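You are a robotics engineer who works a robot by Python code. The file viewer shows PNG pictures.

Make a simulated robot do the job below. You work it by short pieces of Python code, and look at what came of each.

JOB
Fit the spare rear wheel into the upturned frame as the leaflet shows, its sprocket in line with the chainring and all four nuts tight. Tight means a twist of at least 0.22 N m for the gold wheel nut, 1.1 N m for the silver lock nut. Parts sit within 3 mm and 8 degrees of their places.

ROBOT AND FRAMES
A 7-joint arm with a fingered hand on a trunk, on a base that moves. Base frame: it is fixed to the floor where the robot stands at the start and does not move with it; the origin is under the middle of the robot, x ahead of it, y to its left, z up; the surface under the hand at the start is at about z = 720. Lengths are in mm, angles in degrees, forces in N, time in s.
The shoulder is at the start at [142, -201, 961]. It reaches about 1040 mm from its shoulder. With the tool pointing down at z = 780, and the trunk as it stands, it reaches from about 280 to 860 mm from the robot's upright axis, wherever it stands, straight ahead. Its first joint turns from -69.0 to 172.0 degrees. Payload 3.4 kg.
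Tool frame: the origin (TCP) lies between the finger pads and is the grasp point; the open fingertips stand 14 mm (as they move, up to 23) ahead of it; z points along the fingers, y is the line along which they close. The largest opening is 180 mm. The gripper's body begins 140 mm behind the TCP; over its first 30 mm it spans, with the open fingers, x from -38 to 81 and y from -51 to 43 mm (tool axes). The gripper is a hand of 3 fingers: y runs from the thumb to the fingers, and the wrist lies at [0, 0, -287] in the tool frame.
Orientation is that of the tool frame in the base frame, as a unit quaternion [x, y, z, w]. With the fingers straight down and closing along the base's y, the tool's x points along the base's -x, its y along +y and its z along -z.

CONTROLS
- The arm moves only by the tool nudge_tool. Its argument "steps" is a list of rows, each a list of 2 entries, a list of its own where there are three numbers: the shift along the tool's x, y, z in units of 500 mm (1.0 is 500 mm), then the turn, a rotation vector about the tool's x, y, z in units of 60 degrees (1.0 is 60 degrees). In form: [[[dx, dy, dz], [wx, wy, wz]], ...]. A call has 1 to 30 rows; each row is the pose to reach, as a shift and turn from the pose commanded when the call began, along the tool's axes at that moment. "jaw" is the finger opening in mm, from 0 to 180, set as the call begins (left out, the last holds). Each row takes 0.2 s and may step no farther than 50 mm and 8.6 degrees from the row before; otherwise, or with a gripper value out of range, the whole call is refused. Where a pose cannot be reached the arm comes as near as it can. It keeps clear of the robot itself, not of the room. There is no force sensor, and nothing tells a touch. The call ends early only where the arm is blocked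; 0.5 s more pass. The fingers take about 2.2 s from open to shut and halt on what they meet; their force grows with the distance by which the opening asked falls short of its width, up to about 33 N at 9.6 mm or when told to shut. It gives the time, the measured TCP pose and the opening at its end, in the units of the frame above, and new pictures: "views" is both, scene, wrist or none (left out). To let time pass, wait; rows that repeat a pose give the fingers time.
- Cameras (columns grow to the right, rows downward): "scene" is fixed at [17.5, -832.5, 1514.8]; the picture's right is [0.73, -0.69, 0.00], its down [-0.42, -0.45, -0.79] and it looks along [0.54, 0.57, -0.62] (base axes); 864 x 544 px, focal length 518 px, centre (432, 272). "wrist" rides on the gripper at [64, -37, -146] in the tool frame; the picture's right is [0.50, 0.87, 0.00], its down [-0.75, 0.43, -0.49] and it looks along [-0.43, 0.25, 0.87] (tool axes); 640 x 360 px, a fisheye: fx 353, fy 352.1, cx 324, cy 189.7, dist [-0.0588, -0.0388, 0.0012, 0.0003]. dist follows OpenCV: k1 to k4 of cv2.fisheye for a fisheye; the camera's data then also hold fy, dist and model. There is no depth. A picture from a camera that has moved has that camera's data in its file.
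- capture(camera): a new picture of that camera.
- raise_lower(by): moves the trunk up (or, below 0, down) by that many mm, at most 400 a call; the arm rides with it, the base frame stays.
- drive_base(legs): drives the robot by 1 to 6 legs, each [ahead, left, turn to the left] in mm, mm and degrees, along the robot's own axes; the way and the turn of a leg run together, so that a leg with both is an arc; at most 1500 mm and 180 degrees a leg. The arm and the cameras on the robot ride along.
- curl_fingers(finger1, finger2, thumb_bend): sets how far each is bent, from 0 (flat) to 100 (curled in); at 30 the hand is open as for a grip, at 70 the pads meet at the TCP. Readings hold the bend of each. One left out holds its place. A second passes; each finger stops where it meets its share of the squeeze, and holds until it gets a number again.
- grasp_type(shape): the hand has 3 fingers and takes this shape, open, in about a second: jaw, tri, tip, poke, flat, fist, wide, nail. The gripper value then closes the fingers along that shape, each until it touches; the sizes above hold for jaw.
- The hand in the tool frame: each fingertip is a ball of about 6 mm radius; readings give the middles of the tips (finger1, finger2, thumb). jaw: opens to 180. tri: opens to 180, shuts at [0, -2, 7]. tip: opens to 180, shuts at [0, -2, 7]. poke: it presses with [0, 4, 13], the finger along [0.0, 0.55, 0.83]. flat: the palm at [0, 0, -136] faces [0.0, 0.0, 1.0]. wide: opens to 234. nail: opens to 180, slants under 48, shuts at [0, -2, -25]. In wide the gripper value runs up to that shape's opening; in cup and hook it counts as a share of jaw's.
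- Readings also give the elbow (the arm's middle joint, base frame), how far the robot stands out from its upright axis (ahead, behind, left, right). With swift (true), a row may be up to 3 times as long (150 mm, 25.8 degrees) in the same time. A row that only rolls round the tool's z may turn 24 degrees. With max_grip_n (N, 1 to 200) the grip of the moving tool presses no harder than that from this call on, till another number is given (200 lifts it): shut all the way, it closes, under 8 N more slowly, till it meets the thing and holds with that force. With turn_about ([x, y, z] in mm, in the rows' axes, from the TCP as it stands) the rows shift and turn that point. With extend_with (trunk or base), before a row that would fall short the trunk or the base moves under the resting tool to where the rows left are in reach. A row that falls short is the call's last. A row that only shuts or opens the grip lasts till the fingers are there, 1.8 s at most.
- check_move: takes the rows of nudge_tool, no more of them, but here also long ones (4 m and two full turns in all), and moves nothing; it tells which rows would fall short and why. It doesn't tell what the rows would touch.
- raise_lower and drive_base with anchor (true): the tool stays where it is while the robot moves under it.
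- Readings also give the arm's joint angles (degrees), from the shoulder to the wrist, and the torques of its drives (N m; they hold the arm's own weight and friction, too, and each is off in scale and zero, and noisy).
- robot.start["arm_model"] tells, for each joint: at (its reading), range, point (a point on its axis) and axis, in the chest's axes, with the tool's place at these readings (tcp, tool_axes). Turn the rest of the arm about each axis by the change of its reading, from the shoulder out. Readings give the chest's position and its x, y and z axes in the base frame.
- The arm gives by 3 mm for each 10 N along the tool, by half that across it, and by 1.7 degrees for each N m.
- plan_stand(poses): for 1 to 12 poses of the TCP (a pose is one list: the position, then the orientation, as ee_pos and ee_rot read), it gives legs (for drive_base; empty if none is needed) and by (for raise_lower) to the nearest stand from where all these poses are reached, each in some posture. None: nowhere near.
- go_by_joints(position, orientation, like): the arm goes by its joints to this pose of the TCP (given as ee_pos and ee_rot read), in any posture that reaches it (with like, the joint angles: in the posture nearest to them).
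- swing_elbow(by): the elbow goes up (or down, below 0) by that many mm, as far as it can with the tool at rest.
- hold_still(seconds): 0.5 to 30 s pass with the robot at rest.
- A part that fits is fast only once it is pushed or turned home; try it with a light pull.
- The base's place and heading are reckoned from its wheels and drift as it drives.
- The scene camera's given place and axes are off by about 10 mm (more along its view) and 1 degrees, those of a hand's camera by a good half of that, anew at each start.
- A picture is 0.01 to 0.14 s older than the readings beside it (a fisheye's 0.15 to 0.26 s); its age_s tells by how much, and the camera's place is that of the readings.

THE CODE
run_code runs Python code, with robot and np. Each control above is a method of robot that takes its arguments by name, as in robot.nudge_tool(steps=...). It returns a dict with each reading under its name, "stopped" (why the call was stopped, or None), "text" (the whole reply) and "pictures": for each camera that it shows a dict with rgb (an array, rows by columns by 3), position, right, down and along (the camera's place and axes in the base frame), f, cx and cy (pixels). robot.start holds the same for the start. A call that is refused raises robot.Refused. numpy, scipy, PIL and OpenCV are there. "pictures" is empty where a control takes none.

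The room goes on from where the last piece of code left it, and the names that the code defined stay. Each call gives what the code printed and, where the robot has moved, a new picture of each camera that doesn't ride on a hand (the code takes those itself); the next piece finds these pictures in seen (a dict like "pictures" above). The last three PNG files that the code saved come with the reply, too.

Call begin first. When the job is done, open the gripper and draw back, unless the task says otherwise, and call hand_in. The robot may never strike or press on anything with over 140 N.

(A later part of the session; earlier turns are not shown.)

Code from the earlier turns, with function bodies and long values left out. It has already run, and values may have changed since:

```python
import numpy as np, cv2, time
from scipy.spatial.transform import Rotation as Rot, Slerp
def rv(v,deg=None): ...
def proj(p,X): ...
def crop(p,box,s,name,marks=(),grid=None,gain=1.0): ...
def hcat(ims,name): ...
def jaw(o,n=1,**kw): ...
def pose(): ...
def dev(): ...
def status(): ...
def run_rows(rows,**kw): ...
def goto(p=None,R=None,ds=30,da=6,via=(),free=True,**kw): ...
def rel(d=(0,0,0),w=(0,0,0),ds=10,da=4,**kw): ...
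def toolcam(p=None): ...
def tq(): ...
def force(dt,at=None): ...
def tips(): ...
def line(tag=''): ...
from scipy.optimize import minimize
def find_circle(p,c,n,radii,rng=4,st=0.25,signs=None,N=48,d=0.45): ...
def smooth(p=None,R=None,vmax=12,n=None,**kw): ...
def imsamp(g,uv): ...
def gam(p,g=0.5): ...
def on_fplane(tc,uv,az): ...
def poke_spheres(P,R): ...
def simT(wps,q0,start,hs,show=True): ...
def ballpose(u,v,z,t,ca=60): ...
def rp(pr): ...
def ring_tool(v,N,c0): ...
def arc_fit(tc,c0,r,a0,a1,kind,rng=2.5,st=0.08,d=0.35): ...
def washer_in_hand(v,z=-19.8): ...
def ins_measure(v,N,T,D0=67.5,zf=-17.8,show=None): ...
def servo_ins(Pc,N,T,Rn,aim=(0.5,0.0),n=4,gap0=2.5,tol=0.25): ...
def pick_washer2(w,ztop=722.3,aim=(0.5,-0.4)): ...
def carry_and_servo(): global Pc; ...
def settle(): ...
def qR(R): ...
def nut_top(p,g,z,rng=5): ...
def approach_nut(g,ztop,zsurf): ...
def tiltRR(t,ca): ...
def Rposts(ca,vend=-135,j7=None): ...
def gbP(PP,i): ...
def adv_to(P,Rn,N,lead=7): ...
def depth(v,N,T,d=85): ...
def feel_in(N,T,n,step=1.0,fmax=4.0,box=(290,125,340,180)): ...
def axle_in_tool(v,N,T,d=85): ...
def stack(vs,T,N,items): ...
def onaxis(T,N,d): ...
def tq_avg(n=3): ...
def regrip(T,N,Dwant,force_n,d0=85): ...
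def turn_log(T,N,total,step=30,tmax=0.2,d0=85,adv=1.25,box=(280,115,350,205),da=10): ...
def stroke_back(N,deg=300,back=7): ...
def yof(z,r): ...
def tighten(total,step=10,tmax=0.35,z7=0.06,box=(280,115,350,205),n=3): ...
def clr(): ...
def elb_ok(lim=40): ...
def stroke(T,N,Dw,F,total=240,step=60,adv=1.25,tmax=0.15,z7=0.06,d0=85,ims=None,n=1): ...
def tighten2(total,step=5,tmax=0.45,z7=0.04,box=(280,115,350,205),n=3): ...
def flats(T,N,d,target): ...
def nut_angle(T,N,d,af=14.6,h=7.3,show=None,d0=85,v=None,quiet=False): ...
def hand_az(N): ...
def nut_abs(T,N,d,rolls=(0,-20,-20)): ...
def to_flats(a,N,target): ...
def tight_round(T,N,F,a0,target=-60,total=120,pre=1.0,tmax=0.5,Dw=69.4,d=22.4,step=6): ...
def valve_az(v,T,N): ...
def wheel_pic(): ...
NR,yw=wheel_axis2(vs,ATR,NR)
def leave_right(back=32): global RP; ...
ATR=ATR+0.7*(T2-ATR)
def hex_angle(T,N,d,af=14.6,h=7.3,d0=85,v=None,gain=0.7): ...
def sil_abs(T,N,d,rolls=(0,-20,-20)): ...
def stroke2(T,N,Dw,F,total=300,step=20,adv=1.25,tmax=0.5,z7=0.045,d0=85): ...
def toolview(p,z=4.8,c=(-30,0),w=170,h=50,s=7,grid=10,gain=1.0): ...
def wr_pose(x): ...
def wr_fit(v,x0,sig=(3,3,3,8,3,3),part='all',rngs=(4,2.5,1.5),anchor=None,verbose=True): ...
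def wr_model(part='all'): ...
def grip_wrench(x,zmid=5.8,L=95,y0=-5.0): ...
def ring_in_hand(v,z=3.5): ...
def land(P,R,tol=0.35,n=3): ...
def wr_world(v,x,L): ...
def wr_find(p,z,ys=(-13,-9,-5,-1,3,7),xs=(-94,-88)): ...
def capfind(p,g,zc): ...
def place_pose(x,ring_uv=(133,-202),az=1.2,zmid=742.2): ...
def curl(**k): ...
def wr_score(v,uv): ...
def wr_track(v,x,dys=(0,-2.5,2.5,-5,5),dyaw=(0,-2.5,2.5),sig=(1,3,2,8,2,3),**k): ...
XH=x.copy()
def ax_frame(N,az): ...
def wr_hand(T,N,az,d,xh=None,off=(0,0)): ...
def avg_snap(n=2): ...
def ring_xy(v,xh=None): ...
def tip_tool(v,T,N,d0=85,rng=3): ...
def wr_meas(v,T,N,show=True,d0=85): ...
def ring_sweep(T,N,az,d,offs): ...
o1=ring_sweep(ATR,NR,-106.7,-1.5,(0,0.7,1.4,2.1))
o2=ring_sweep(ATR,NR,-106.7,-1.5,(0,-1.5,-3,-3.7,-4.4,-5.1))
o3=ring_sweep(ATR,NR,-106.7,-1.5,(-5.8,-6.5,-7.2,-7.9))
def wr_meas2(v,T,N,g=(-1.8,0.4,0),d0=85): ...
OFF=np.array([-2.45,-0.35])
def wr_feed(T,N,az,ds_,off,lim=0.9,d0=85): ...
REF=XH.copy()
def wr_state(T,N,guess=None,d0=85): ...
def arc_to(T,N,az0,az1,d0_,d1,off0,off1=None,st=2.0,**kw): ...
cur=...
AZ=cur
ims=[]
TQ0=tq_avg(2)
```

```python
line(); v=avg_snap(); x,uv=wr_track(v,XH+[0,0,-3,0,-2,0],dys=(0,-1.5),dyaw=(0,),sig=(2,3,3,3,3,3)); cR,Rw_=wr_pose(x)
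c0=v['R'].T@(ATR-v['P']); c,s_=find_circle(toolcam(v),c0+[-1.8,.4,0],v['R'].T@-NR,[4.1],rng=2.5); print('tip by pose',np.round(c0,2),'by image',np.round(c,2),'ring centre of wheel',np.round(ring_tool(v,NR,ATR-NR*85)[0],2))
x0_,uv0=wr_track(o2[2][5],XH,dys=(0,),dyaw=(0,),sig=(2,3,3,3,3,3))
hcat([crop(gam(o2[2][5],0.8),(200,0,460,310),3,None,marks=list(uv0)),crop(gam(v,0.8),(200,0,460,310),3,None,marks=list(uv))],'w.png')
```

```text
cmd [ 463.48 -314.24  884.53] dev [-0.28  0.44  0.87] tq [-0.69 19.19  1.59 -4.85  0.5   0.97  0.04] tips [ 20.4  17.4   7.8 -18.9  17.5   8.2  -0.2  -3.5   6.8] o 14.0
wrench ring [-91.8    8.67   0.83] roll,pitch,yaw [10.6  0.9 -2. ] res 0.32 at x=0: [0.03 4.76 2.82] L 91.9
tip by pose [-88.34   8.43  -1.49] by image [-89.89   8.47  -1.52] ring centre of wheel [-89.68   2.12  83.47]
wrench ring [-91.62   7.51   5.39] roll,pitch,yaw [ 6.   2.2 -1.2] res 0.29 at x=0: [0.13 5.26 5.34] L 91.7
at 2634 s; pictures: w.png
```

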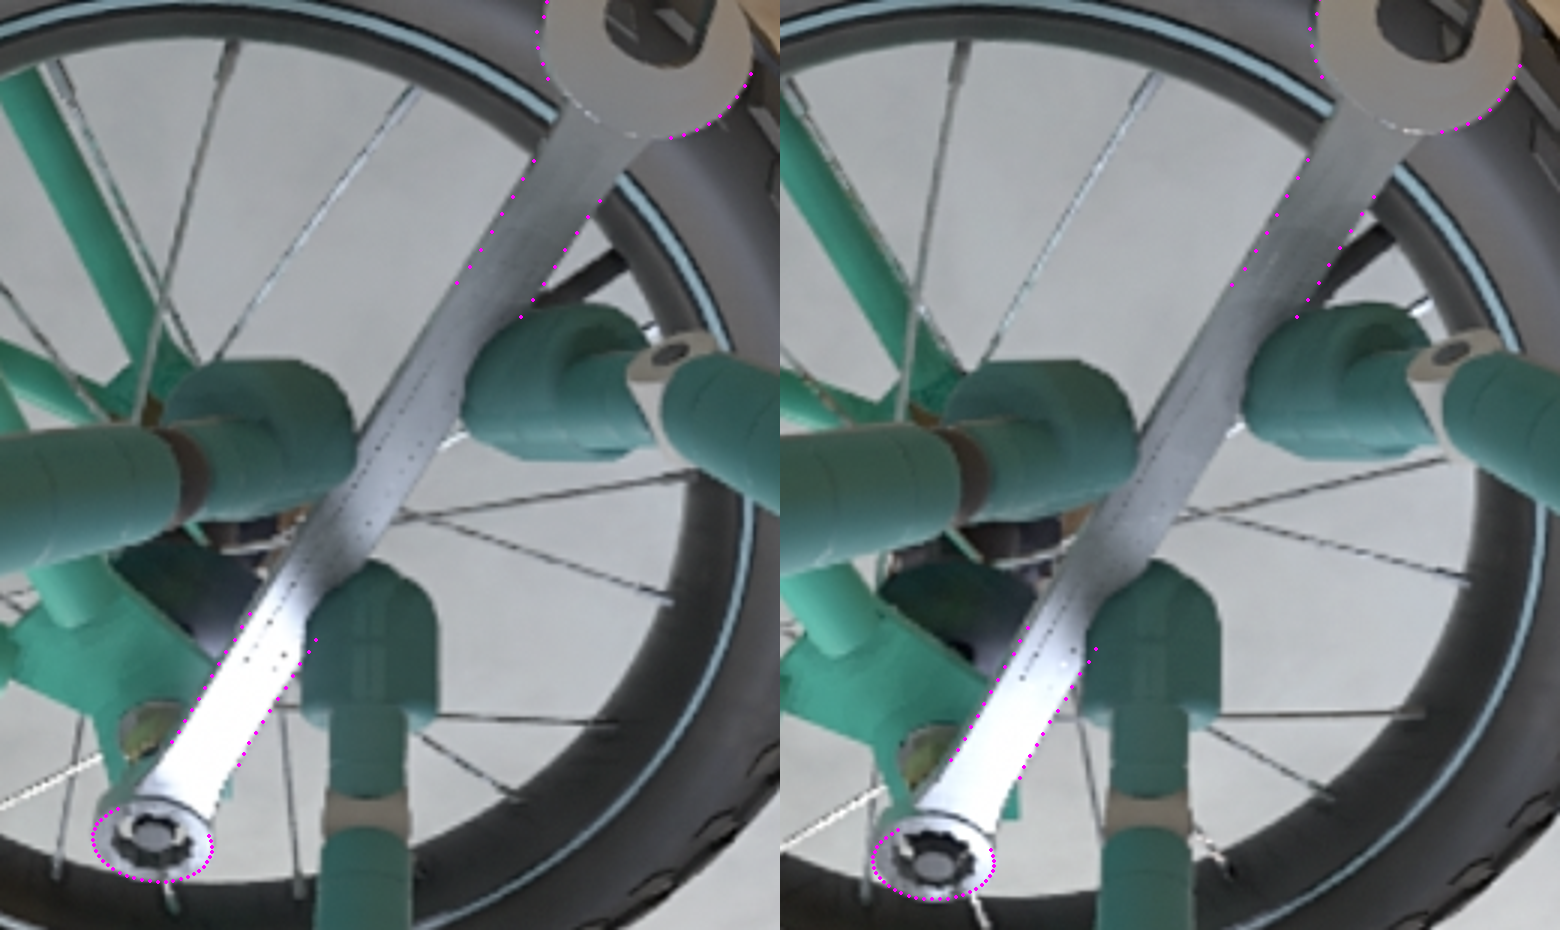

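```python
aa=np.radians(np.arange(0,360,3.0)); ph=np.abs((np.degrees(aa)+15)%30-15); RB=7.72/np.cos(np.radians(30-ph))
BORE=np.c_[RB*np.cos(aa),RB*np.sin(aa),0*aa]; BN=np.c_[np.cos(aa),np.sin(aa),0*aa]
ao=np.radians(np.arange(95,266,4.0)); OUT=np.c_[12.2*np.cos(ao),12.2*np.sin(ao),0*ao+.3]; ON=np.c_[np.cos(ao),np.sin(ao),0*ao]
def bore_fit(v,x,rng=5,free_tilt=False):
    tc=toolcam(v); g=cv2.GaussianBlur(np.sqrt(v['rgb'].astype(np.float32)),(0,0),0.45)
    def score(xs):
        out=[]
        for x_ in xs:
            c,R=wr_pose(x_); a=imsamp(g,proj(tc,(BORE+BN*.6)@R.T+c)); b=imsamp(g,proj(tc,(BORE-BN*.6)@R.T+c)); a2=imsamp(g,proj(tc,(OUT+ON*.6)@R.T+c)); b2=imsamp(g,proj(tc,(OUT-ON*.6)@R.T+c))
            out.append(np.sqrt(np.abs(a-b).mean(1)).sum()+np.sqrt(np.abs(a2-b2).mean(1)).sum())
        return np.array(out)/(len(BORE)+len(OUT))
    x=np.array(x,float); xs=[x+[0,dy,dz,0,0,0] for dy in np.arange(-3,3.1,.5) for dz in np.arange(-rng-2,rng+.1,.6)]; x=xs[score(xs).argmax()]
    idx=[1,2,3,5] if free_tilt else [1,2]
    def f(p): y=x.copy(); y[idx]+=p*np.array([1,1,5,3])[:len(idx)]; return -score([y])[0]
    r=minimize(f,np.zeros(len(idx)),method='Nelder-Mead',options=dict(initial_simplex=np.vstack([np.zeros(len(idx)),np.eye(len(idx))*.4]),xatol=.02,fatol=1e-4)); x=x.copy(); x[idx]+=r.x*np.array([1,1,5,3])[:len(idx)]
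    c,R=wr_pose(x); return x,-r.fun,proj(tc,np.vstack([BORE[::5],OUT[::3]])@R.T+c)
ims=[]
for v_ in (o1[0][5],o2[2][5],o3[0][5],v):
    x,s_,uv=bore_fit(v_,XH,free_tilt=True); print(np.round(x,2),round(s_,2)); ims.append(crop(gam(v_,0.8),(226,255,278,305),8,None,marks=list(uv)))
hcat(ims,'w.png')
```

```text
[-91.2    6.6    5.89   4.98  -0.3    1.53] 1.71
[-91.2    7.37   5.69   6.58  -0.3    0.24] 1.64
[-91.2    7.31   5.72   3.95  -0.3    1.48] 1.59
[-91.2    8.17   1.22   4.54  -0.3   -2.9 ] 1.77
at 2634 s; pictures: w.png
```

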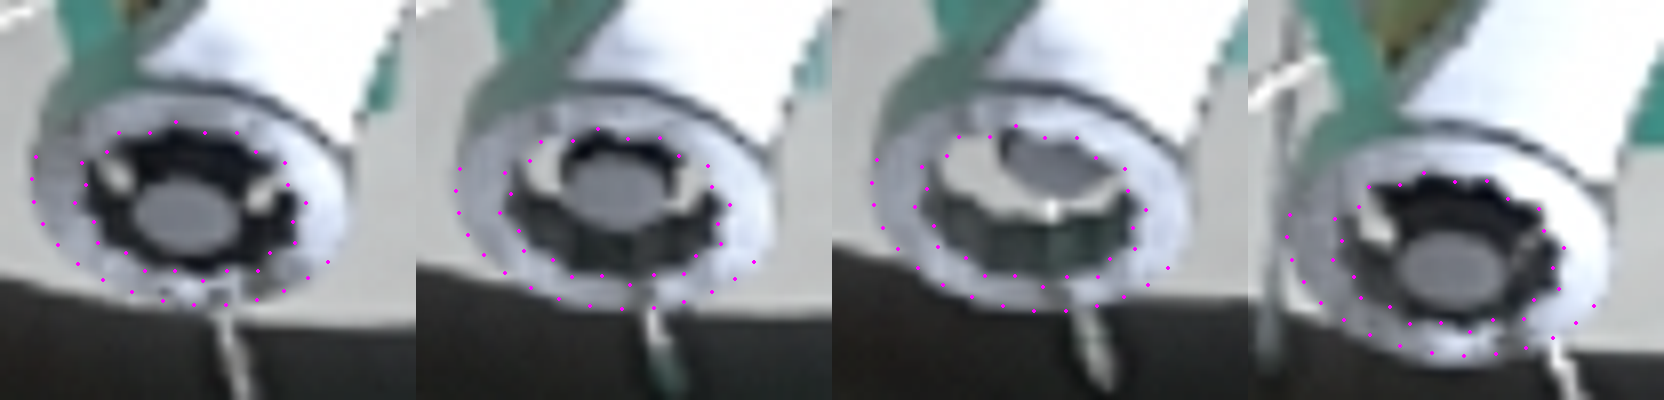

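```python
def wr_m(T,N,v=None,d0=85,g=(-1.6,0.3,0),rng=2.4,x=None,q=False):
    v=avg_snap() if v is None else v; x,s1,uv=bore_fit(v,XH if x is None else x); cR,Rw_=wr_pose(x); n=v['R'].T@-N; c0=v['R'].T@(T-v['P']); cr=ring_tool(v,N,T-N*d0)[0]; c0=c0+n*((cr-c0)@n-d0)
    c,s2=find_circle(toolcam(v),c0+np.array(g),n,[4.1],rng=rng); e=Rw_.T@(c-cR)
    if not q: print('ring y,z',np.round(x[1:3],2),'tip in ring',np.round(e,2),'sc',round(s1,2),round(s2,1))
    return e,x,crop(gam(v,0.8),(226,250,278,308),4,None,marks=[proj(toolcam(v),c),proj(toolcam(v),cR)]),v
XH[3]=4.5; XH[2]=5.75
for o in o1+o2+o3: print(o[0],end=' '); wr_m(ATR,NR,o[5])
wr_m(ATR,NR,v)
ims=[]
for d in (4.5,2,0.5):
    goto(*wr_hand(ATR,NR,AZ,d,off=OFF),ds=2,free=False); print(d,end=' '); e,x,im,v=wr_m(ATR,NR); ims.append(im)
hcat(ims,'w.png')
```

```text
0 ring y,z [6.57 5.94] tip in ring [-2.32  0.66  0.66] sc 1.71 9.0
0.7 ring y,z [6.55 5.95] tip in ring [-2.32  0.67  0.64] sc 1.7 9.0
1.4 ring y,z [7.68 5.94] tip in ring [-3.01 -0.1   1.03] sc 1.76 9.2
2.1 ring y,z [7.56 5.3 ] tip in ring [-3.56 -0.37  1.5 ] sc 1.87 8.9
0 ring y,z [7.22 5.95] tip in ring [-1.69  0.27  0.03] sc 1.74 9.2
-1.5 ring y,z [7.21 5.73] tip in ring [ 0.04  0.05 -0.01] sc 1.65 8.8
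-3 ring y,z [7.28 5.68] tip in ring [ 1.11 -0.55  0.54] sc 1.63 8.4
-3.7 ring y,z [7.35 5.68] tip in ring [ 1.15 -0.68  0.62] sc 1.62 8.4
-4.4 ring y,z [7.3  5.69] tip in ring [ 3.43 -0.91  1.19] sc 1.62 8.5
-5.1 ring y,z [7.25 5.7 ] tip in ring [3.07 1.54 1.27] sc 1.62 9.0
-5.8 ring y,z [7.25 5.67] tip in ring [3.1  1.53 1.32] sc 1.59 8.7
-6.5 ring y,z [7.68 5.9 ] tip in ring [3.23 1.56 1.14] sc 1.48 8.2
-7.2 ring y,z [7.63 5.81] tip in ring [3.26 1.63 1.2 ] sc 1.46 8.1
-7.9 ring y,z [7.91 5.93] tip in ring [3.48 1.2  0.77] sc 1.52 8.0
ring y,z [8.15 1.2 ] tip in ring [ 1.08  0.17 -2.53] sc 1.76 8.3
4.5 ring y,z [7.48 4.29] tip in ring [ 1.3   1.01 -2.66] sc 1.62 8.3
2 ring y,z [7.33 5.36] tip in ring [ 1.31  1.22 -1.83] sc 1.63 8.5
0.5 ring y,z [7.49 5.31] tip in ring [1.24 0.24 0.16] sc 1.54 8.6
at 2638 s; pictures: scene, w.png
```

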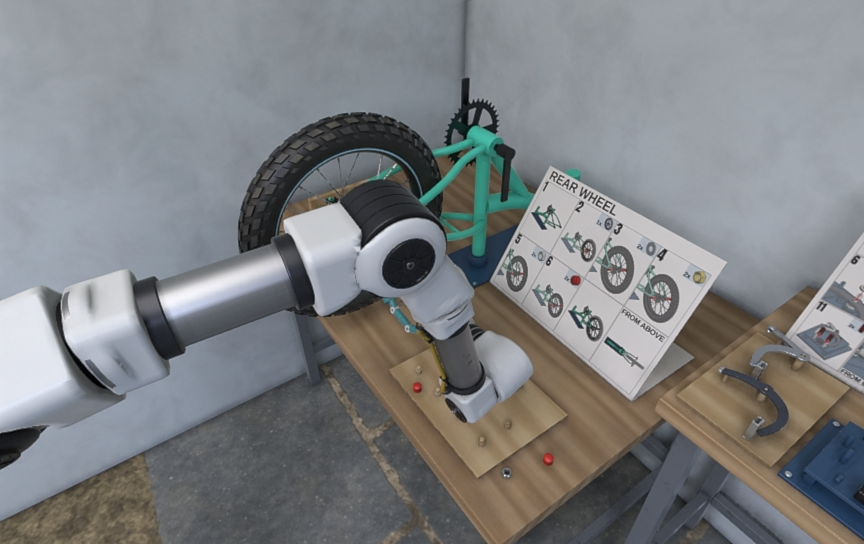

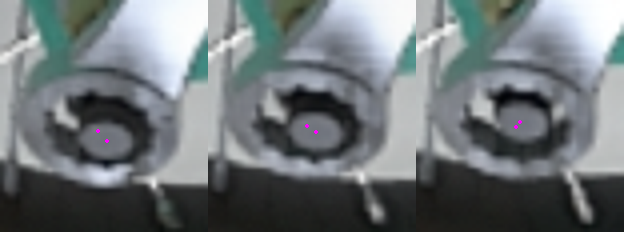

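```python
AIM=np.array([0.15,0.0])
def wr_servo(T,N,az,d,off,n=4,tol=0.28,d0=85):
    off=np.array(off,float)
    for i in range(n):
        run_rows([wr_hand(T,N,az,dd,off=off) for dd in (d-1.5,d-0.7,d)]); e,x,im,v=wr_m(T,N,d0=d0); err=e[:2]-AIM
        if np.abs(err).max()<tol: break
        off+=err*0.8
    return off
def wr_feed(T,N,az,ds_,off,lim=2.0,d0=85,z0=None):
    ims=[]; z0=XH[2] if z0 is None else z0
    for d in ds_:
        goto(*wr_hand(T,N,az,d,off=off),ds=2,free=False); print(round(d,1),end=' '); e,x,im,v=wr_m(T,N,d0=d0); ims.append(im)
        if x[2]<z0-lim: break
    hcat(ims[-7:],'w.png'); return d,e,x
XH[1:3]=[7.4,5.5]; OFF=wr_servo(ATR,NR,AZ,1.5,OFF+[0.9,0.4]); print(OFF); d,e,x=wr_feed(ATR,NR,AZ,np.arange(2.5,9.6,1.0),OFF)
```

```text
ring y,z [7.54 5.47] tip in ring [-0.54  0.37 -1.28] sc 1.7 9.0
ring y,z [7.55 5.46] tip in ring [-0.41  0.16 -0.56] sc 1.65 9.1
ring y,z [7.5 5.4] tip in ring [ 0.86  0.39 -0.76] sc 1.56 8.4
ring y,z [7.57 5.43] tip in ring [ 0.44 -0.45 -0.76] sc 1.57 8.3
[-1.75  0.42]
2.5 ring y,z [7.55 5.49] tip in ring [ 0.36  0.01 -2.01] sc 1.68 8.8
3.5 ring y,z [7.6  4.92] tip in ring [ 0.39  0.7  -2.54] sc 1.68 7.9
4.5 ring y,z [7.67 3.48] tip in ring [ 0.63  0.27 -2.74] sc 1.67 8.4
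at 2647 s; pictures: scene, w.png
```

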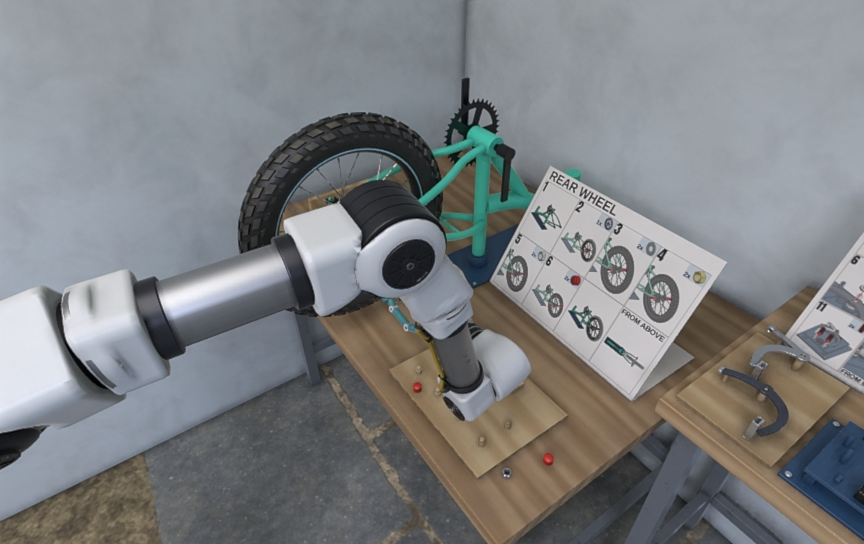

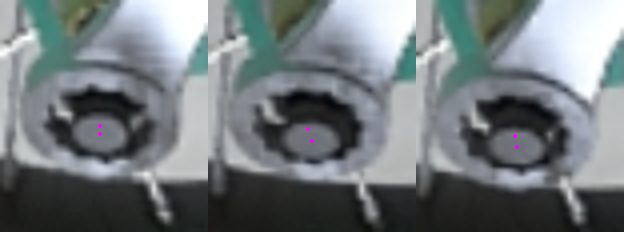

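```python
def wr_hunt(T,N,az,d,off,das,stall,d0=85):
    ims=[]; off=np.array(off,float); e=None
    for da in das:
        o2_=off if e is None else off+np.clip((e[:2]-AIM)*0.5,-.5,.5); arc_to(T,N,az,az+da,d,d,off,o2_,st=1.0); off=o2_; az+=da; print(round(az,1),np.round(off,1),end=' '); e,x,im,v=wr_m(T,N,d0=d0); ims.append(im)
        if e[2]<stall-1.0: break
    hcat(ims[-7:],'w.png'); return az,off,e
AZ,OFF,e=wr_hunt(ATR,NR,AZ,5.0,OFF,[-2.5]*8,-2.7)
```

```text
-105.2 [-1.7  0.4] ring y,z [8.1  3.53] tip in ring [ 0.13 -0.14 -2.65] sc 1.88 8.8
-107.7 [-1.8  0.3] ring y,z [7.64 2.74] tip in ring [-1.33  0.23 -2.62] sc 1.93 8.3
-110.2 [-2.3  0.5] ring y,z [8.03 3.76] tip in ring [ 0.17 -0.12 -2.53] sc 1.99 9.2
-112.7 [-2.2  0.4] ring y,z [7.63 2.93] tip in ring [ 0.85  0.21 -2.45] sc 2.01 9.6
-115.2 [-1.9  0.5] ring y,z [7.58 3.62] tip in ring [ 1.03  0.03 -2.55] sc 2.03 9.7
-117.7 [-1.4  0.5] ring y,z [7.75 3.77] tip in ring [-0.39  1.09 -2.36] sc 2.04 9.5
-120.2 [-1.7  1. ] ring y,z [7.76 3.14] tip in ring [-0.07  0.15 -2.47] sc 1.96 9.2
-122.7 [-1.8  1.1] ring y,z [7.58 2.93] tip in ring [-1.02 -0.17 -2.38] sc 1.94 9.2
at 2659 s; pictures: scene, w.png
```

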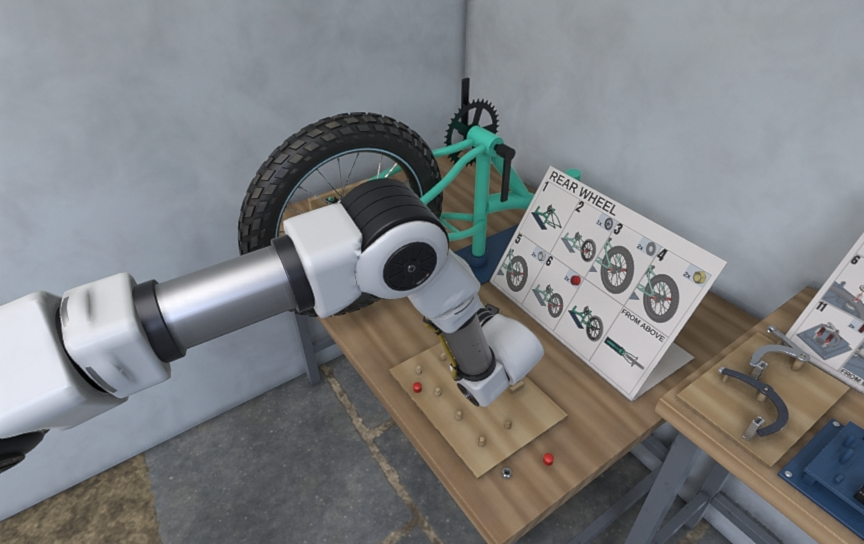

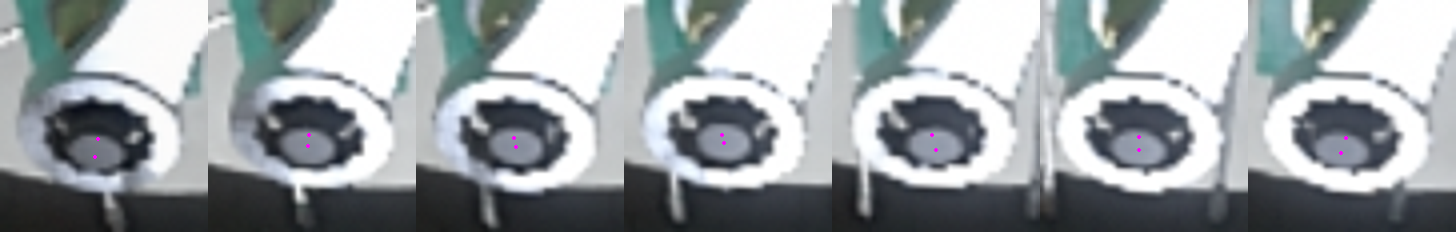

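```python
def spiral(T,N,az,d,off,r=1.6,turns=4,n=60,wob=0.0):
    t=np.arange(1,n+1)/n; rr=r*np.sqrt(1-t); th=2*np.pi*turns*(1-np.sqrt(1-t))
    rows=[wr_hand(T,N,az+wob*np.sin(i*0.9),d,off=np.array(off)+[a*np.cos(b),a*np.sin(b)]) for i,(a,b) in enumerate(zip(rr,th))]
    for i in range(0,n,30): run_rows(rows[i:i+30])
OFF=np.array([-1.85,0.45]); ims=[]
for az in (-110,-106.7,-103.5,-100,-113):
    arc_to(ATR,NR,AZ,az,5.5,5.5,OFF,st=1.5); AZ=az; spiral(ATR,NR,AZ,5.5,OFF); print(az,end=' '); e,x,im,v=wr_m(ATR,NR); ims.append(im)
    if e[2]<-3.7: break
hcat(ims,'w.png')
```

```text
-110 ring y,z [7.63 2.31] tip in ring [ 0.44 -0.51 -2.81] sc 2.02 8.8
-106.7 ring y,z [7.93 2.76] tip in ring [-0.   -0.21 -2.85] sc 1.92 8.3
-103.5 ring y,z [8.05 3.3 ] tip in ring [ 0.58 -0.13 -2.74] sc 1.79 8.6
-100 ring y,z [8.03 2.54] tip in ring [-0.84  0.28 -2.93] sc 1.69 7.7
-113 ring y,z [8.13 3.19] tip in ring [-0.14  0.11 -2.47] sc 2.03 9.2
at 2731 s; pictures: scene, w.png
```

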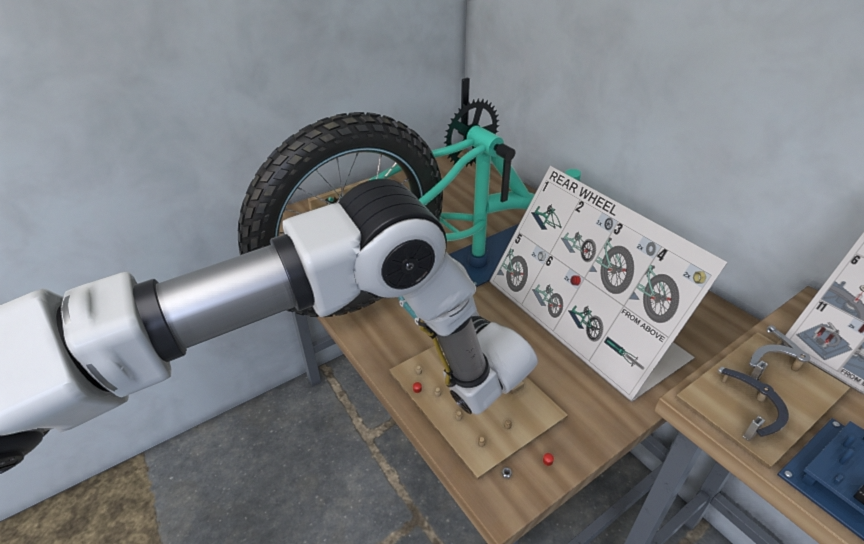

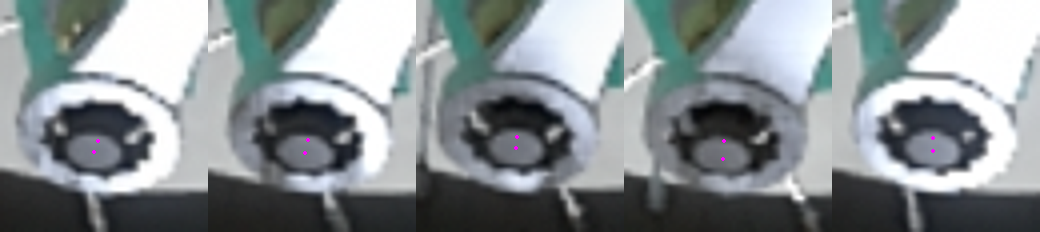

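```python
arc_to(ATR,NR,AZ,AZ,5.5,1.5,OFF); arc_to(ATR,NR,AZ,-77,1.5,1.5,OFF,st=2.5); AZ=-77; OFF=wr_servo(ATR,NR,AZ,1.5,OFF,n=3); print(OFF); ims=[]
for az in (-77,-74,-80,-71):
    arc_to(ATR,NR,AZ,az,6,6,OFF,st=1.5); AZ=az; spiral(ATR,NR,AZ,6,OFF); print(az,end=' '); e,x,im,v=wr_m(ATR,NR); ims.append(im)
    if e[2]<-3.9: break
hcat(ims,'w.png')
```

```text
ring y,z [8.37 3.32] tip in ring [ 0.23 -0.87  1.19] sc 1.58 6.9
ring y,z [8.26 3.31] tip in ring [0.14 0.   1.27] sc 1.6 6.6
[-1.79 -0.25]
-77 ring y,z [8.69 2.96] tip in ring [-0.66 -0.21 -3.37] sc 1.62 6.4
-74 ring y,z [8.47 3.19] tip in ring [-0.05 -0.18 -3.87] sc 1.55 5.7
-80 ring y,z [9.53 2.26] tip in ring [-0.35 -0.16 -3.46] sc 1.64 7.2
-71 ring y,z [9.35 2.66] tip in ring [-0.15 -3.41 -3.07] sc 1.5 5.3
at 2794 s; pictures: scene, w.png
```

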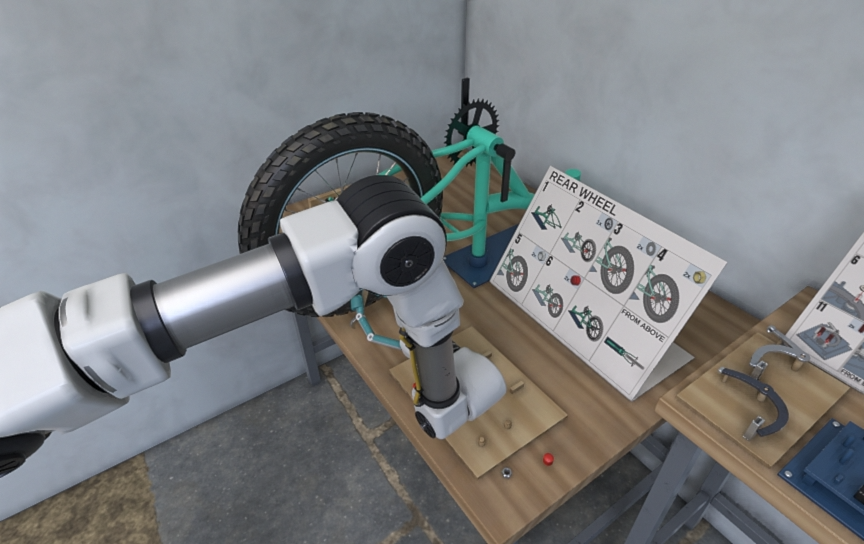

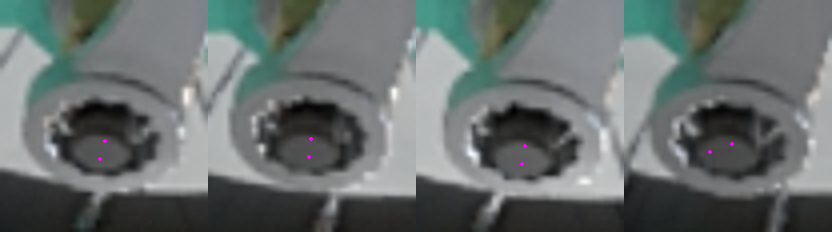

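```python
arc_to(ATR,NR,AZ,-75,6,6,OFF,st=1.0); AZ=-75; XH[1:3]=[8.5,3.3]
def wr_m(T,N,v=None,d0=85,g=(-1.6,0.3,0),rng=1.6,x=None,q=False):
    v=avg_snap(3) if v is None else v; x,s1,uv=bore_fit(v,XH if x is None else x); cR,Rw_=wr_pose(x); n=v['R'].T@-N; c0=v['R'].T@(T-v['P']); cr=ring_tool(v,N,T-N*d0)[0]; c0=c0+n*((cr-c0)@n-d0)
    e0=Rw_.T@(c0-cR); g0=cR+Rw_@[0,0,e0[2]]
    c,s2=find_circle(toolcam(gam(v,0.6)),g0,n,[4.1],rng=rng); e=Rw_.T@(c-cR)
    if not q: print('ring y,z',np.round(x[1:3],2),'tip in ring',np.round(e,2),'by pose',np.round(e0[:2],1),'sc',round(s1,2),round(s2,1))
    return e,x,crop(gam(v,0.6),(226,250,278,308),5,None,marks=[proj(toolcam(v),c),proj(toolcam(v),cR)]),v
d,e,x=wr_feed(ATR,NR,AZ,np.arange(3.5,9.6,1.0),OFF,lim=2.2)
```

```text
3.5 ring y,z [9.27 2.92] tip in ring [ 0.56 -0.8  -3.18] by pose [ 2.  -0.8] sc 1.56 6.2
4.5 ring y,z [10.1   2.84] tip in ring [-0.16 -0.09 -3.53] by pose [ 2.1 -0.9] sc 1.53 6.2
5.5 ring y,z [10.14  2.15] tip in ring [ 0.25 -0.15 -3.98] by pose [ 1.8 -0.7] sc 1.54 6.3
6.5 ring y,z [10.16  1.78] tip in ring [ 0.08 -0.53 -3.89] by pose [ 2.2 -0.8] sc 1.51 6.2
7.5 ring y,z [10.68  1.32] tip in ring [ 0.51 -0.6  -5.17] by pose [ 1.7 -1.4] sc 1.46 6.0
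8.5 ring y,z [10.76  0.79] tip in ring [ 0.55 -0.63 -5.88] by pose [ 2.  -1.2] sc 1.48 6.4
at 2801 s; pictures: scene, w.png
```

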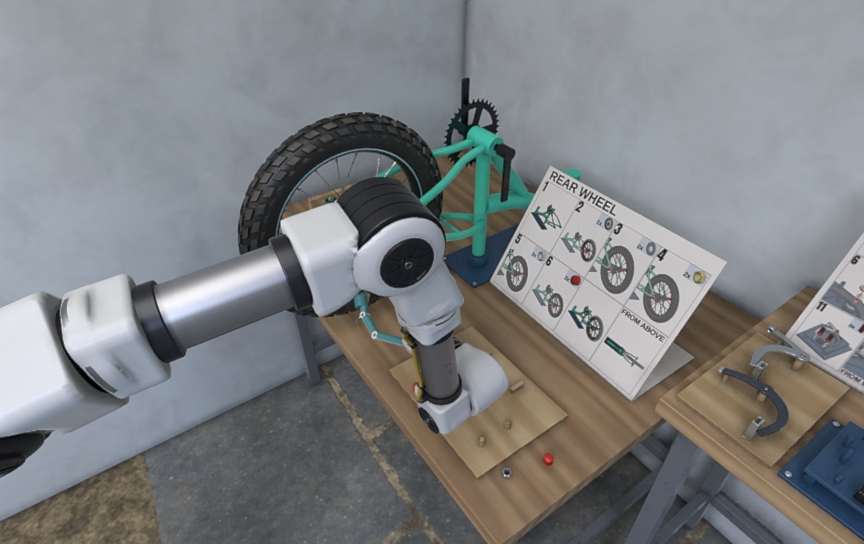

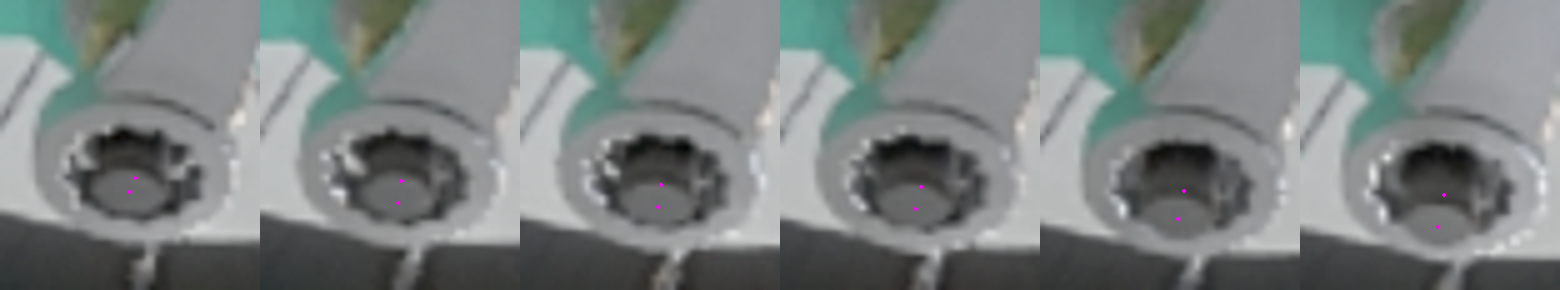

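```python
OFF=OFF+[0,1.3]; ims=[]
for d in (9.5,10.5,11.5,12.5,13.3):
    run_rows([wr_hand(ATR,NR,AZ+a,d-k,off=OFF) for a,k in ((0.8,.8),(1.2,.6),(0,.4),(-1,.2),(0,0))]); print(d,end=' '); e,x,im,v=wr_m(ATR,NR,x=XH+[0,1.5,-1.5,0,0,0]); ims.append(im)
    if e[2]<-8.8 or x[2]<XH[2]-4.5: break
hcat(ims,'w.png'); line()
```

```text
9.5 ring y,z [8.91 0.07] tip in ring [ 0.13 -0.37 -5.61] by pose [ 1.7 -1.1] sc 1.24 5.7
10.5 ring y,z [ 9.   -1.09] tip in ring [ 0.12 -0.35 -6.35] by pose [ 2.2 -1.4] sc 1.23 5.5
11.5 ring y,z [ 9.51 -1.99] tip in ring [ 0.3  -0.02 -6.27] by pose [ 2.  -1.5] sc 1.21 5.7
 cmd [ 423.13 -298.04  881.28] dev [-0.53 -0.36  0.22] tq [-1.09 19.23  1.46 -3.2   0.28  0.67  0.06] tips [ 20.4  17.4   7.8 -20.   16.1   7.8  -0.2  -3.5   6.8] o 13.7
at 2807 s; pictures: scene, w.png
```

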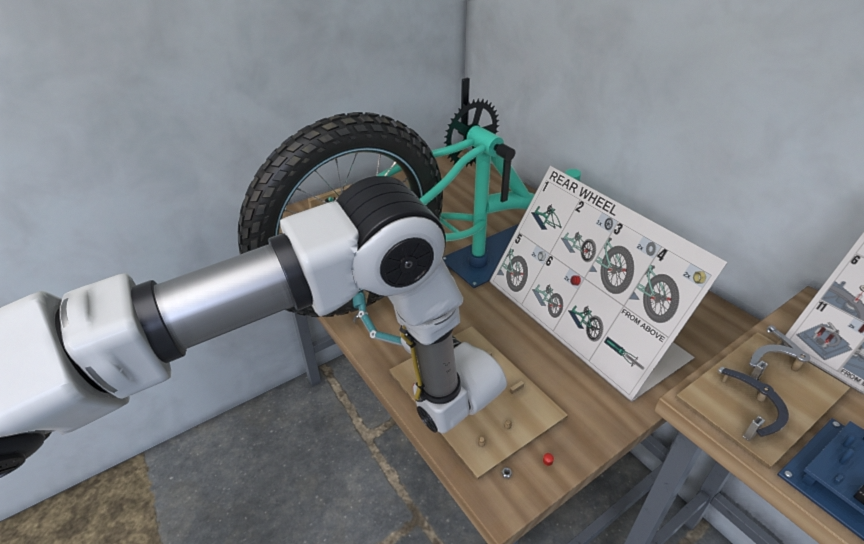

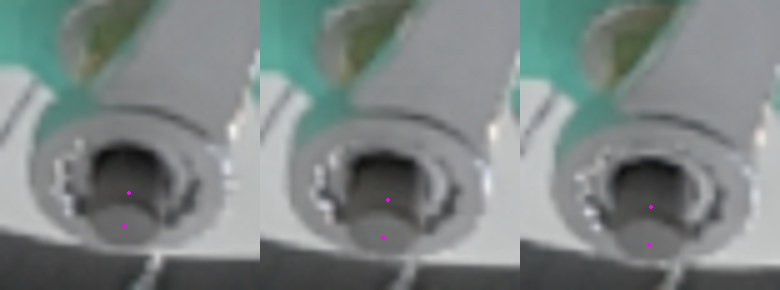

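```python
AZ=AZ-1.5; XH=np.array([-91.2,8.5,3.3,4.5,-1.6,-1.9]); DW=8.7; OFF=np.array([-1.8,0.5])
smooth(*wr_hand(ATR,NR,AZ,DW,off=OFF),n=6); v=avg_snap(); TQ0=tq_avg(3); ims=[crop(gam(v,0.6),(226,235,286,308),4,None)]; line()
def crank(T,N,az,d,off,total,step=15,pitch=1.25,ims=None,st=2.5):
    done=0
    while done<total-.1:
        s=min(step,total-done); arc_to(T,N,az,az+s,d,d+pitch*s/360,off,st=st); az+=s; d+=pitch*s/360; done+=s; v=avg_snap(); t=tq()
        print('az %.1f d %.2f'%(az,d),'D',round(depth(v,N,T),1),'t7',t[6],'tips y',tips()[:,1],'x',tips()[:,0],'dev',np.round(dev()[0]@pose()[1],1),'clr',elb_ok())
        if ims is not None: ims.append(crop(gam(v,0.6),(226,235,286,308),4,None))
    return az,d
AZ,DW=crank(ATR,NR,AZ,DW,OFF,45,step=9,ims=ims); hcat(ims,'w.png'); v=avg_snap(); crop(gam(v,0.7),(200,0,460,310),3,'a.png')
```

```text
cmd [ 422.67 -303.12  881.23] dev [-0.97  0.82 -0.73] tq [-1.   19.03  1.26 -3.7   0.31  0.78  0.06] tips [ 20.4  17.4   7.8 -20.   16.1   7.8  -0.2  -3.5   6.8] o 13.7
az -67.5 d 8.73 D 79.4 t7 0.06 tips y [16.  16.1 -3.5] x [ 20.8 -20.   -0.2] dev [-0.4 -1.2 -0.7] clr 106
az -58.5 d 8.76 D 79.5 t7 0.09 tips y [16.  16.1 -3.5] x [ 20.8 -20.   -0.2] dev [-0.1  0.2 -0.3] clr 110
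az -49.5 d 8.79 D 78.9 t7 0.08 tips y [16.  16.1 -3.5] x [ 20.8 -20.   -0.2] dev [ 0.2 -1.1  0.9] clr 114
az -40.5 d 8.82 D 79.8 t7 0.09 tips y [15.5 16.1 -3.5] x [ 21.  -20.   -0.2] dev [-0.3 -0.3 -1. ] clr 123
az -31.5 d 8.86 D 80.1 t7 0.12 tips y [15.5 16.1 -3.5] x [ 21.  -20.   -0.2] dev [-0.7  0.  -0.1] clr 130
at 2819 s; pictures: scene, w.png, a.png
```

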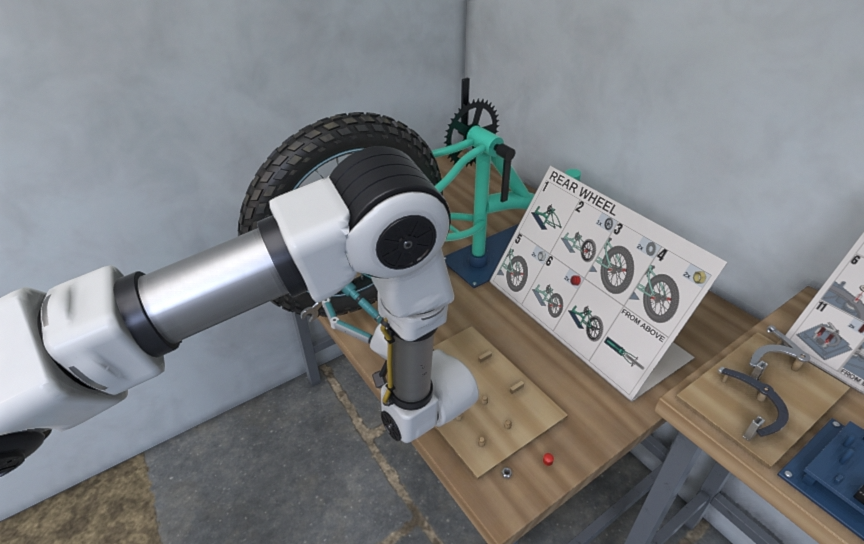

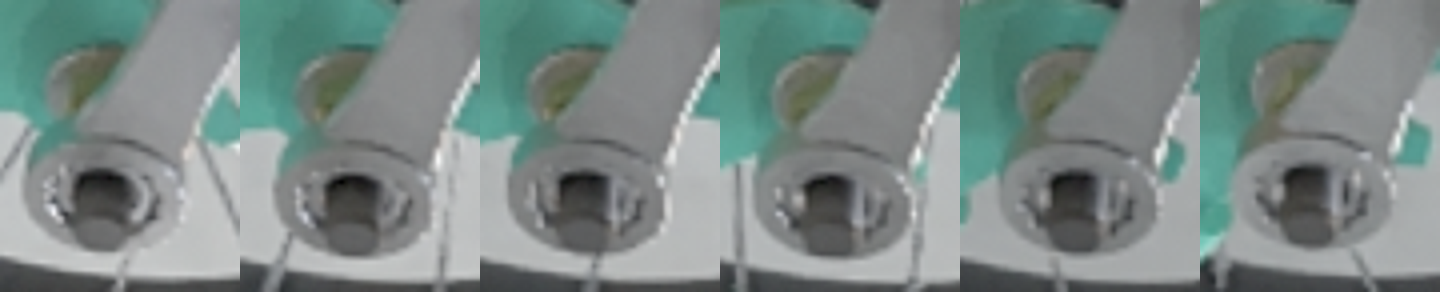

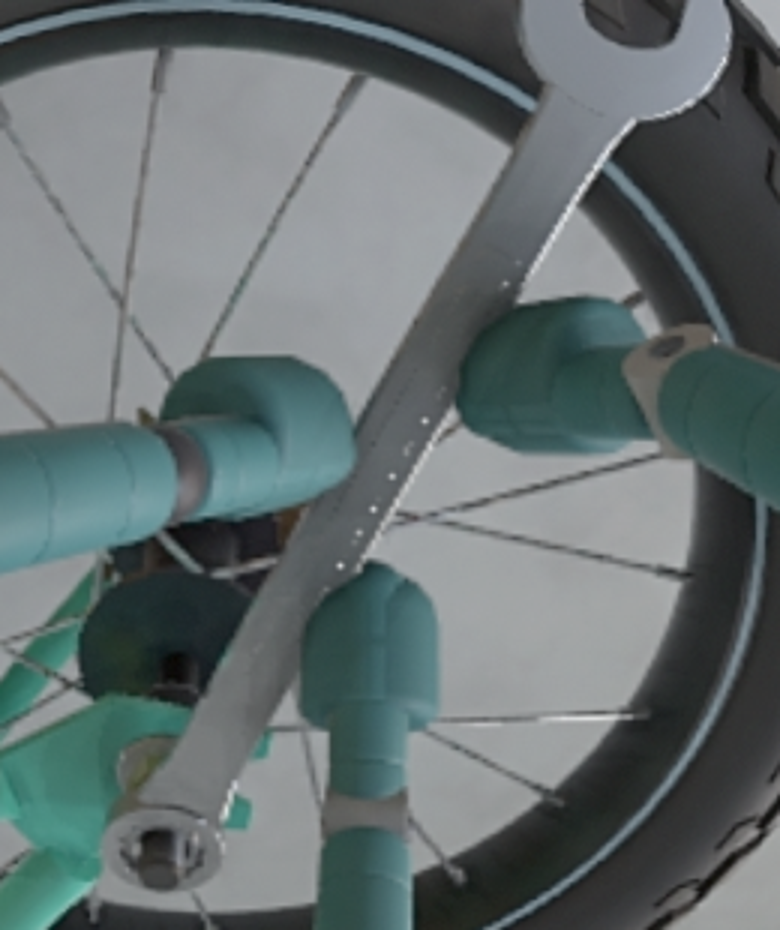

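```python
TURNED=45-5; ims=[]; AZ,DW=crank(ATR,NR,AZ,DW,OFF,150,step=25,ims=ims); TURNED+=150; hcat(ims,'w.png'); v=avg_snap(); crop(gam(v,0.7),(0,0,640,360),2,'a.png'); status()
```

```text
az -6.5 d 8.94 D 79.1 t7 0.07 tips y [16.2 16.1 -3.5] x [ 19.9 -20.   -0.2] dev [ 0.3 -1.1 -0.6] clr 158
az 18.5 d 9.03 D 79.6 t7 0.04 tips y [16.2 15.8 -3.5] x [ 19.9 -19.7  -0.2] dev [-0.   0.  -1.4] clr 197
az 43.5 d 9.12 D 79.5 t7 0.13 tips y [16.2 17.1 -3.5] x [ 19.9 -19.2  -0.2] dev [-1.  -0.2 -0.7] clr 235
az 68.5 d 9.20 D 79.1 t7 0.08 tips y [16.2 17.1 -3.5] x [ 19.9 -19.2  -0.2] dev [ 1.1 -0.5 -0.7] clr 245
az 93.5 d 9.29 D 79.0 t7 0.11 tips y [16.2 17.1 -3.5] x [ 19.9 -19.2  -0.2] dev [ 0.6  1.  -1.3] clr 246
az 118.5 d 9.38 D 78.5 t7 0.02 tips y [16.2 17.2 -3.5] x [ 19.9 -20.5  -0.2] dev [0.2 0.8 0.5] clr 239
t 2836.6 pos [ 476.  -314.1 1050.5] z [ 0.3   0.95 -0.02] y [ 0.82 -0.27 -0.51] dev [ 0.93  0.23 -0.26] [-0.08  0.22 -0.15] open 13.4 q [24.8, 126.4, -101.8, 107.5, 84.6, 80.2, 137.8] elbow [174.3, -576.8, 1365.9]
at 2837 s; pictures: scene, w.png, a.png
```

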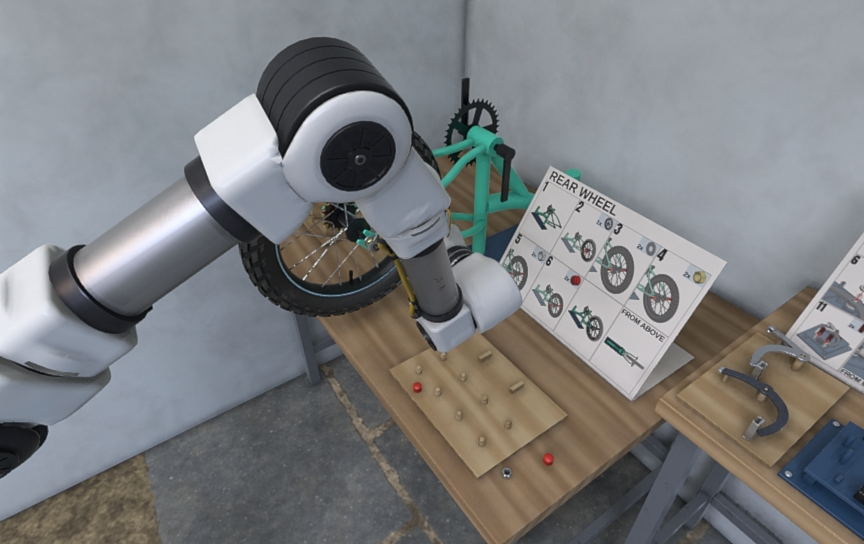

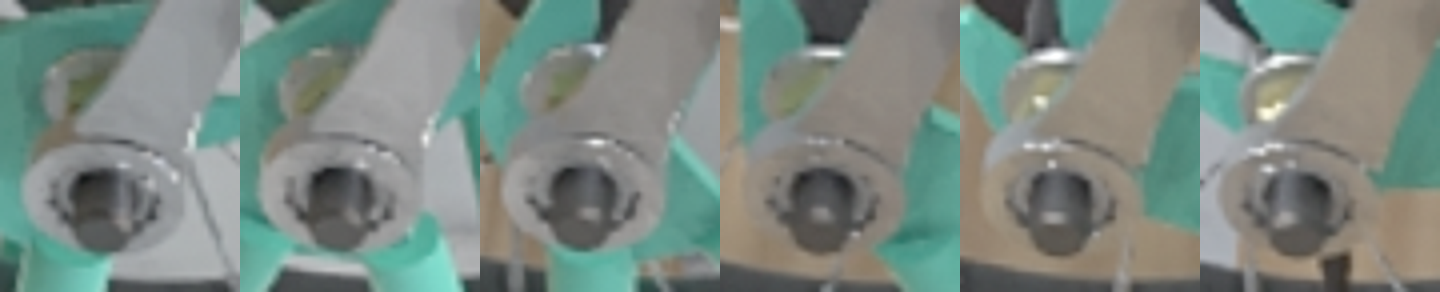

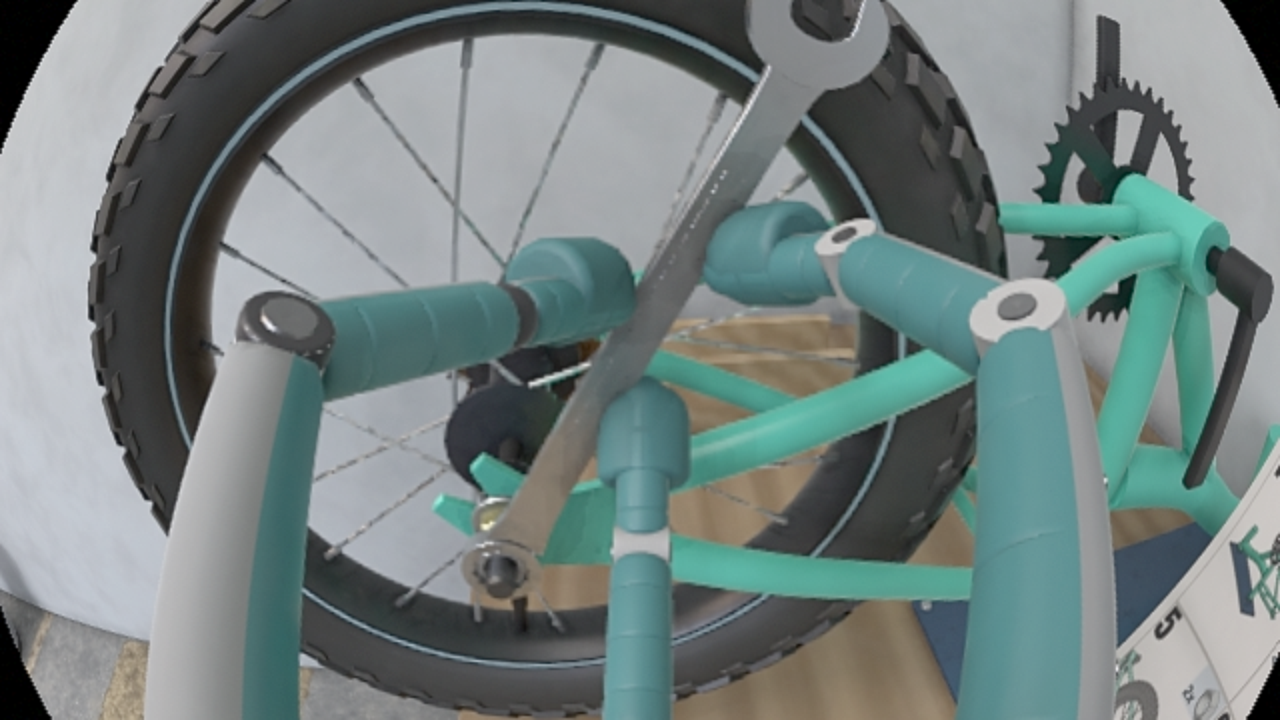

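```python
vb=avg_snap(); jaw(66,1,max_grip_n=8); va=avg_snap(); line(); rel(NR*25,ds=5); v=avg_snap()
def wr_guess(v,T,N,az,d,pitch=0):
    W=v['R'].T@ax_frame(N,az)@rv([0,pitch,0]); c=v['R'].T@(T-N*d-v['P']); e=Rot.from_matrix(W).as_euler('ZYX',degrees=True); return np.array([*c,e[2],e[1],e[0]])
def wr_on_nut(v,T,N,az,d,bias=(0,0,0),azs=(0,-3,3,-6,6),pts=(0,-3,3),q=False):
    best=None
    for da in azs:
        for pt in pts:
            x0=wr_guess(v,T,N,az+da,d,pt); x0[:3]+=bias; x,uv=wr_fit(v,x0,sig=(1.2,1.2,.5,1.5,2,3),verbose=False); s=wr_score(v,uv)
            if best is None or s>best[0]: best=(s,x,uv)
    s,x,uv=best; c,Rw_=wr_pose(x); Wm=v['R']@Rw_; F0=ax_frame(N,0); hx=F0.T@Wm[:,0]; azm=np.degrees(np.arctan2(hx[1],hx[0])); azm=az+(azm-az+180)%360-180; tilt=np.degrees(np.arcsin(hx[2]))
    C=v['P']+v['R']@c
    if not q: print('wrench az %.1f tilt inward %.1f'%(azm,tilt),'ring off',np.round(ax_frame(N,azm).T@(C-T),1),'score',round(s,2))
    return azm,tilt,C,Wm,uv
ims=[]
for v_ in (vb,va,v):
    azm,tilt,C,Wm,uv=wr_on_nut(v_,ATR,NR,AZ,DW,bias=(-1.5,0,0)); ims.append(crop(gam(v_,0.7),(200,0,460,310),2,None,marks=list(uv)))
hcat(ims,'w.png')
```

```text
cmd [ 475.07 -314.33 1050.76] dev [ 1.43  0.33 -0.26] tq [-1.91 20.24  2.54 -4.58  0.33  0.66  0.04] tips [ 35.3  20.1   7.  -34.1  19.9   6.6  -0.1 -39.2   7.5] o 66.6
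wrench az 119.3 tilt inward 0.4 ring off [-2.4  0.1  8.9] score 18.19
wrench az 118.9 tilt inward -0.1 ring off [-2.4 -0.   8.6] score 17.19
wrench az 118.6 tilt inward -1.4 ring off [-2.6  0.2  9.3] score 17.75
at 2841 s; pictures: scene, w.png
```

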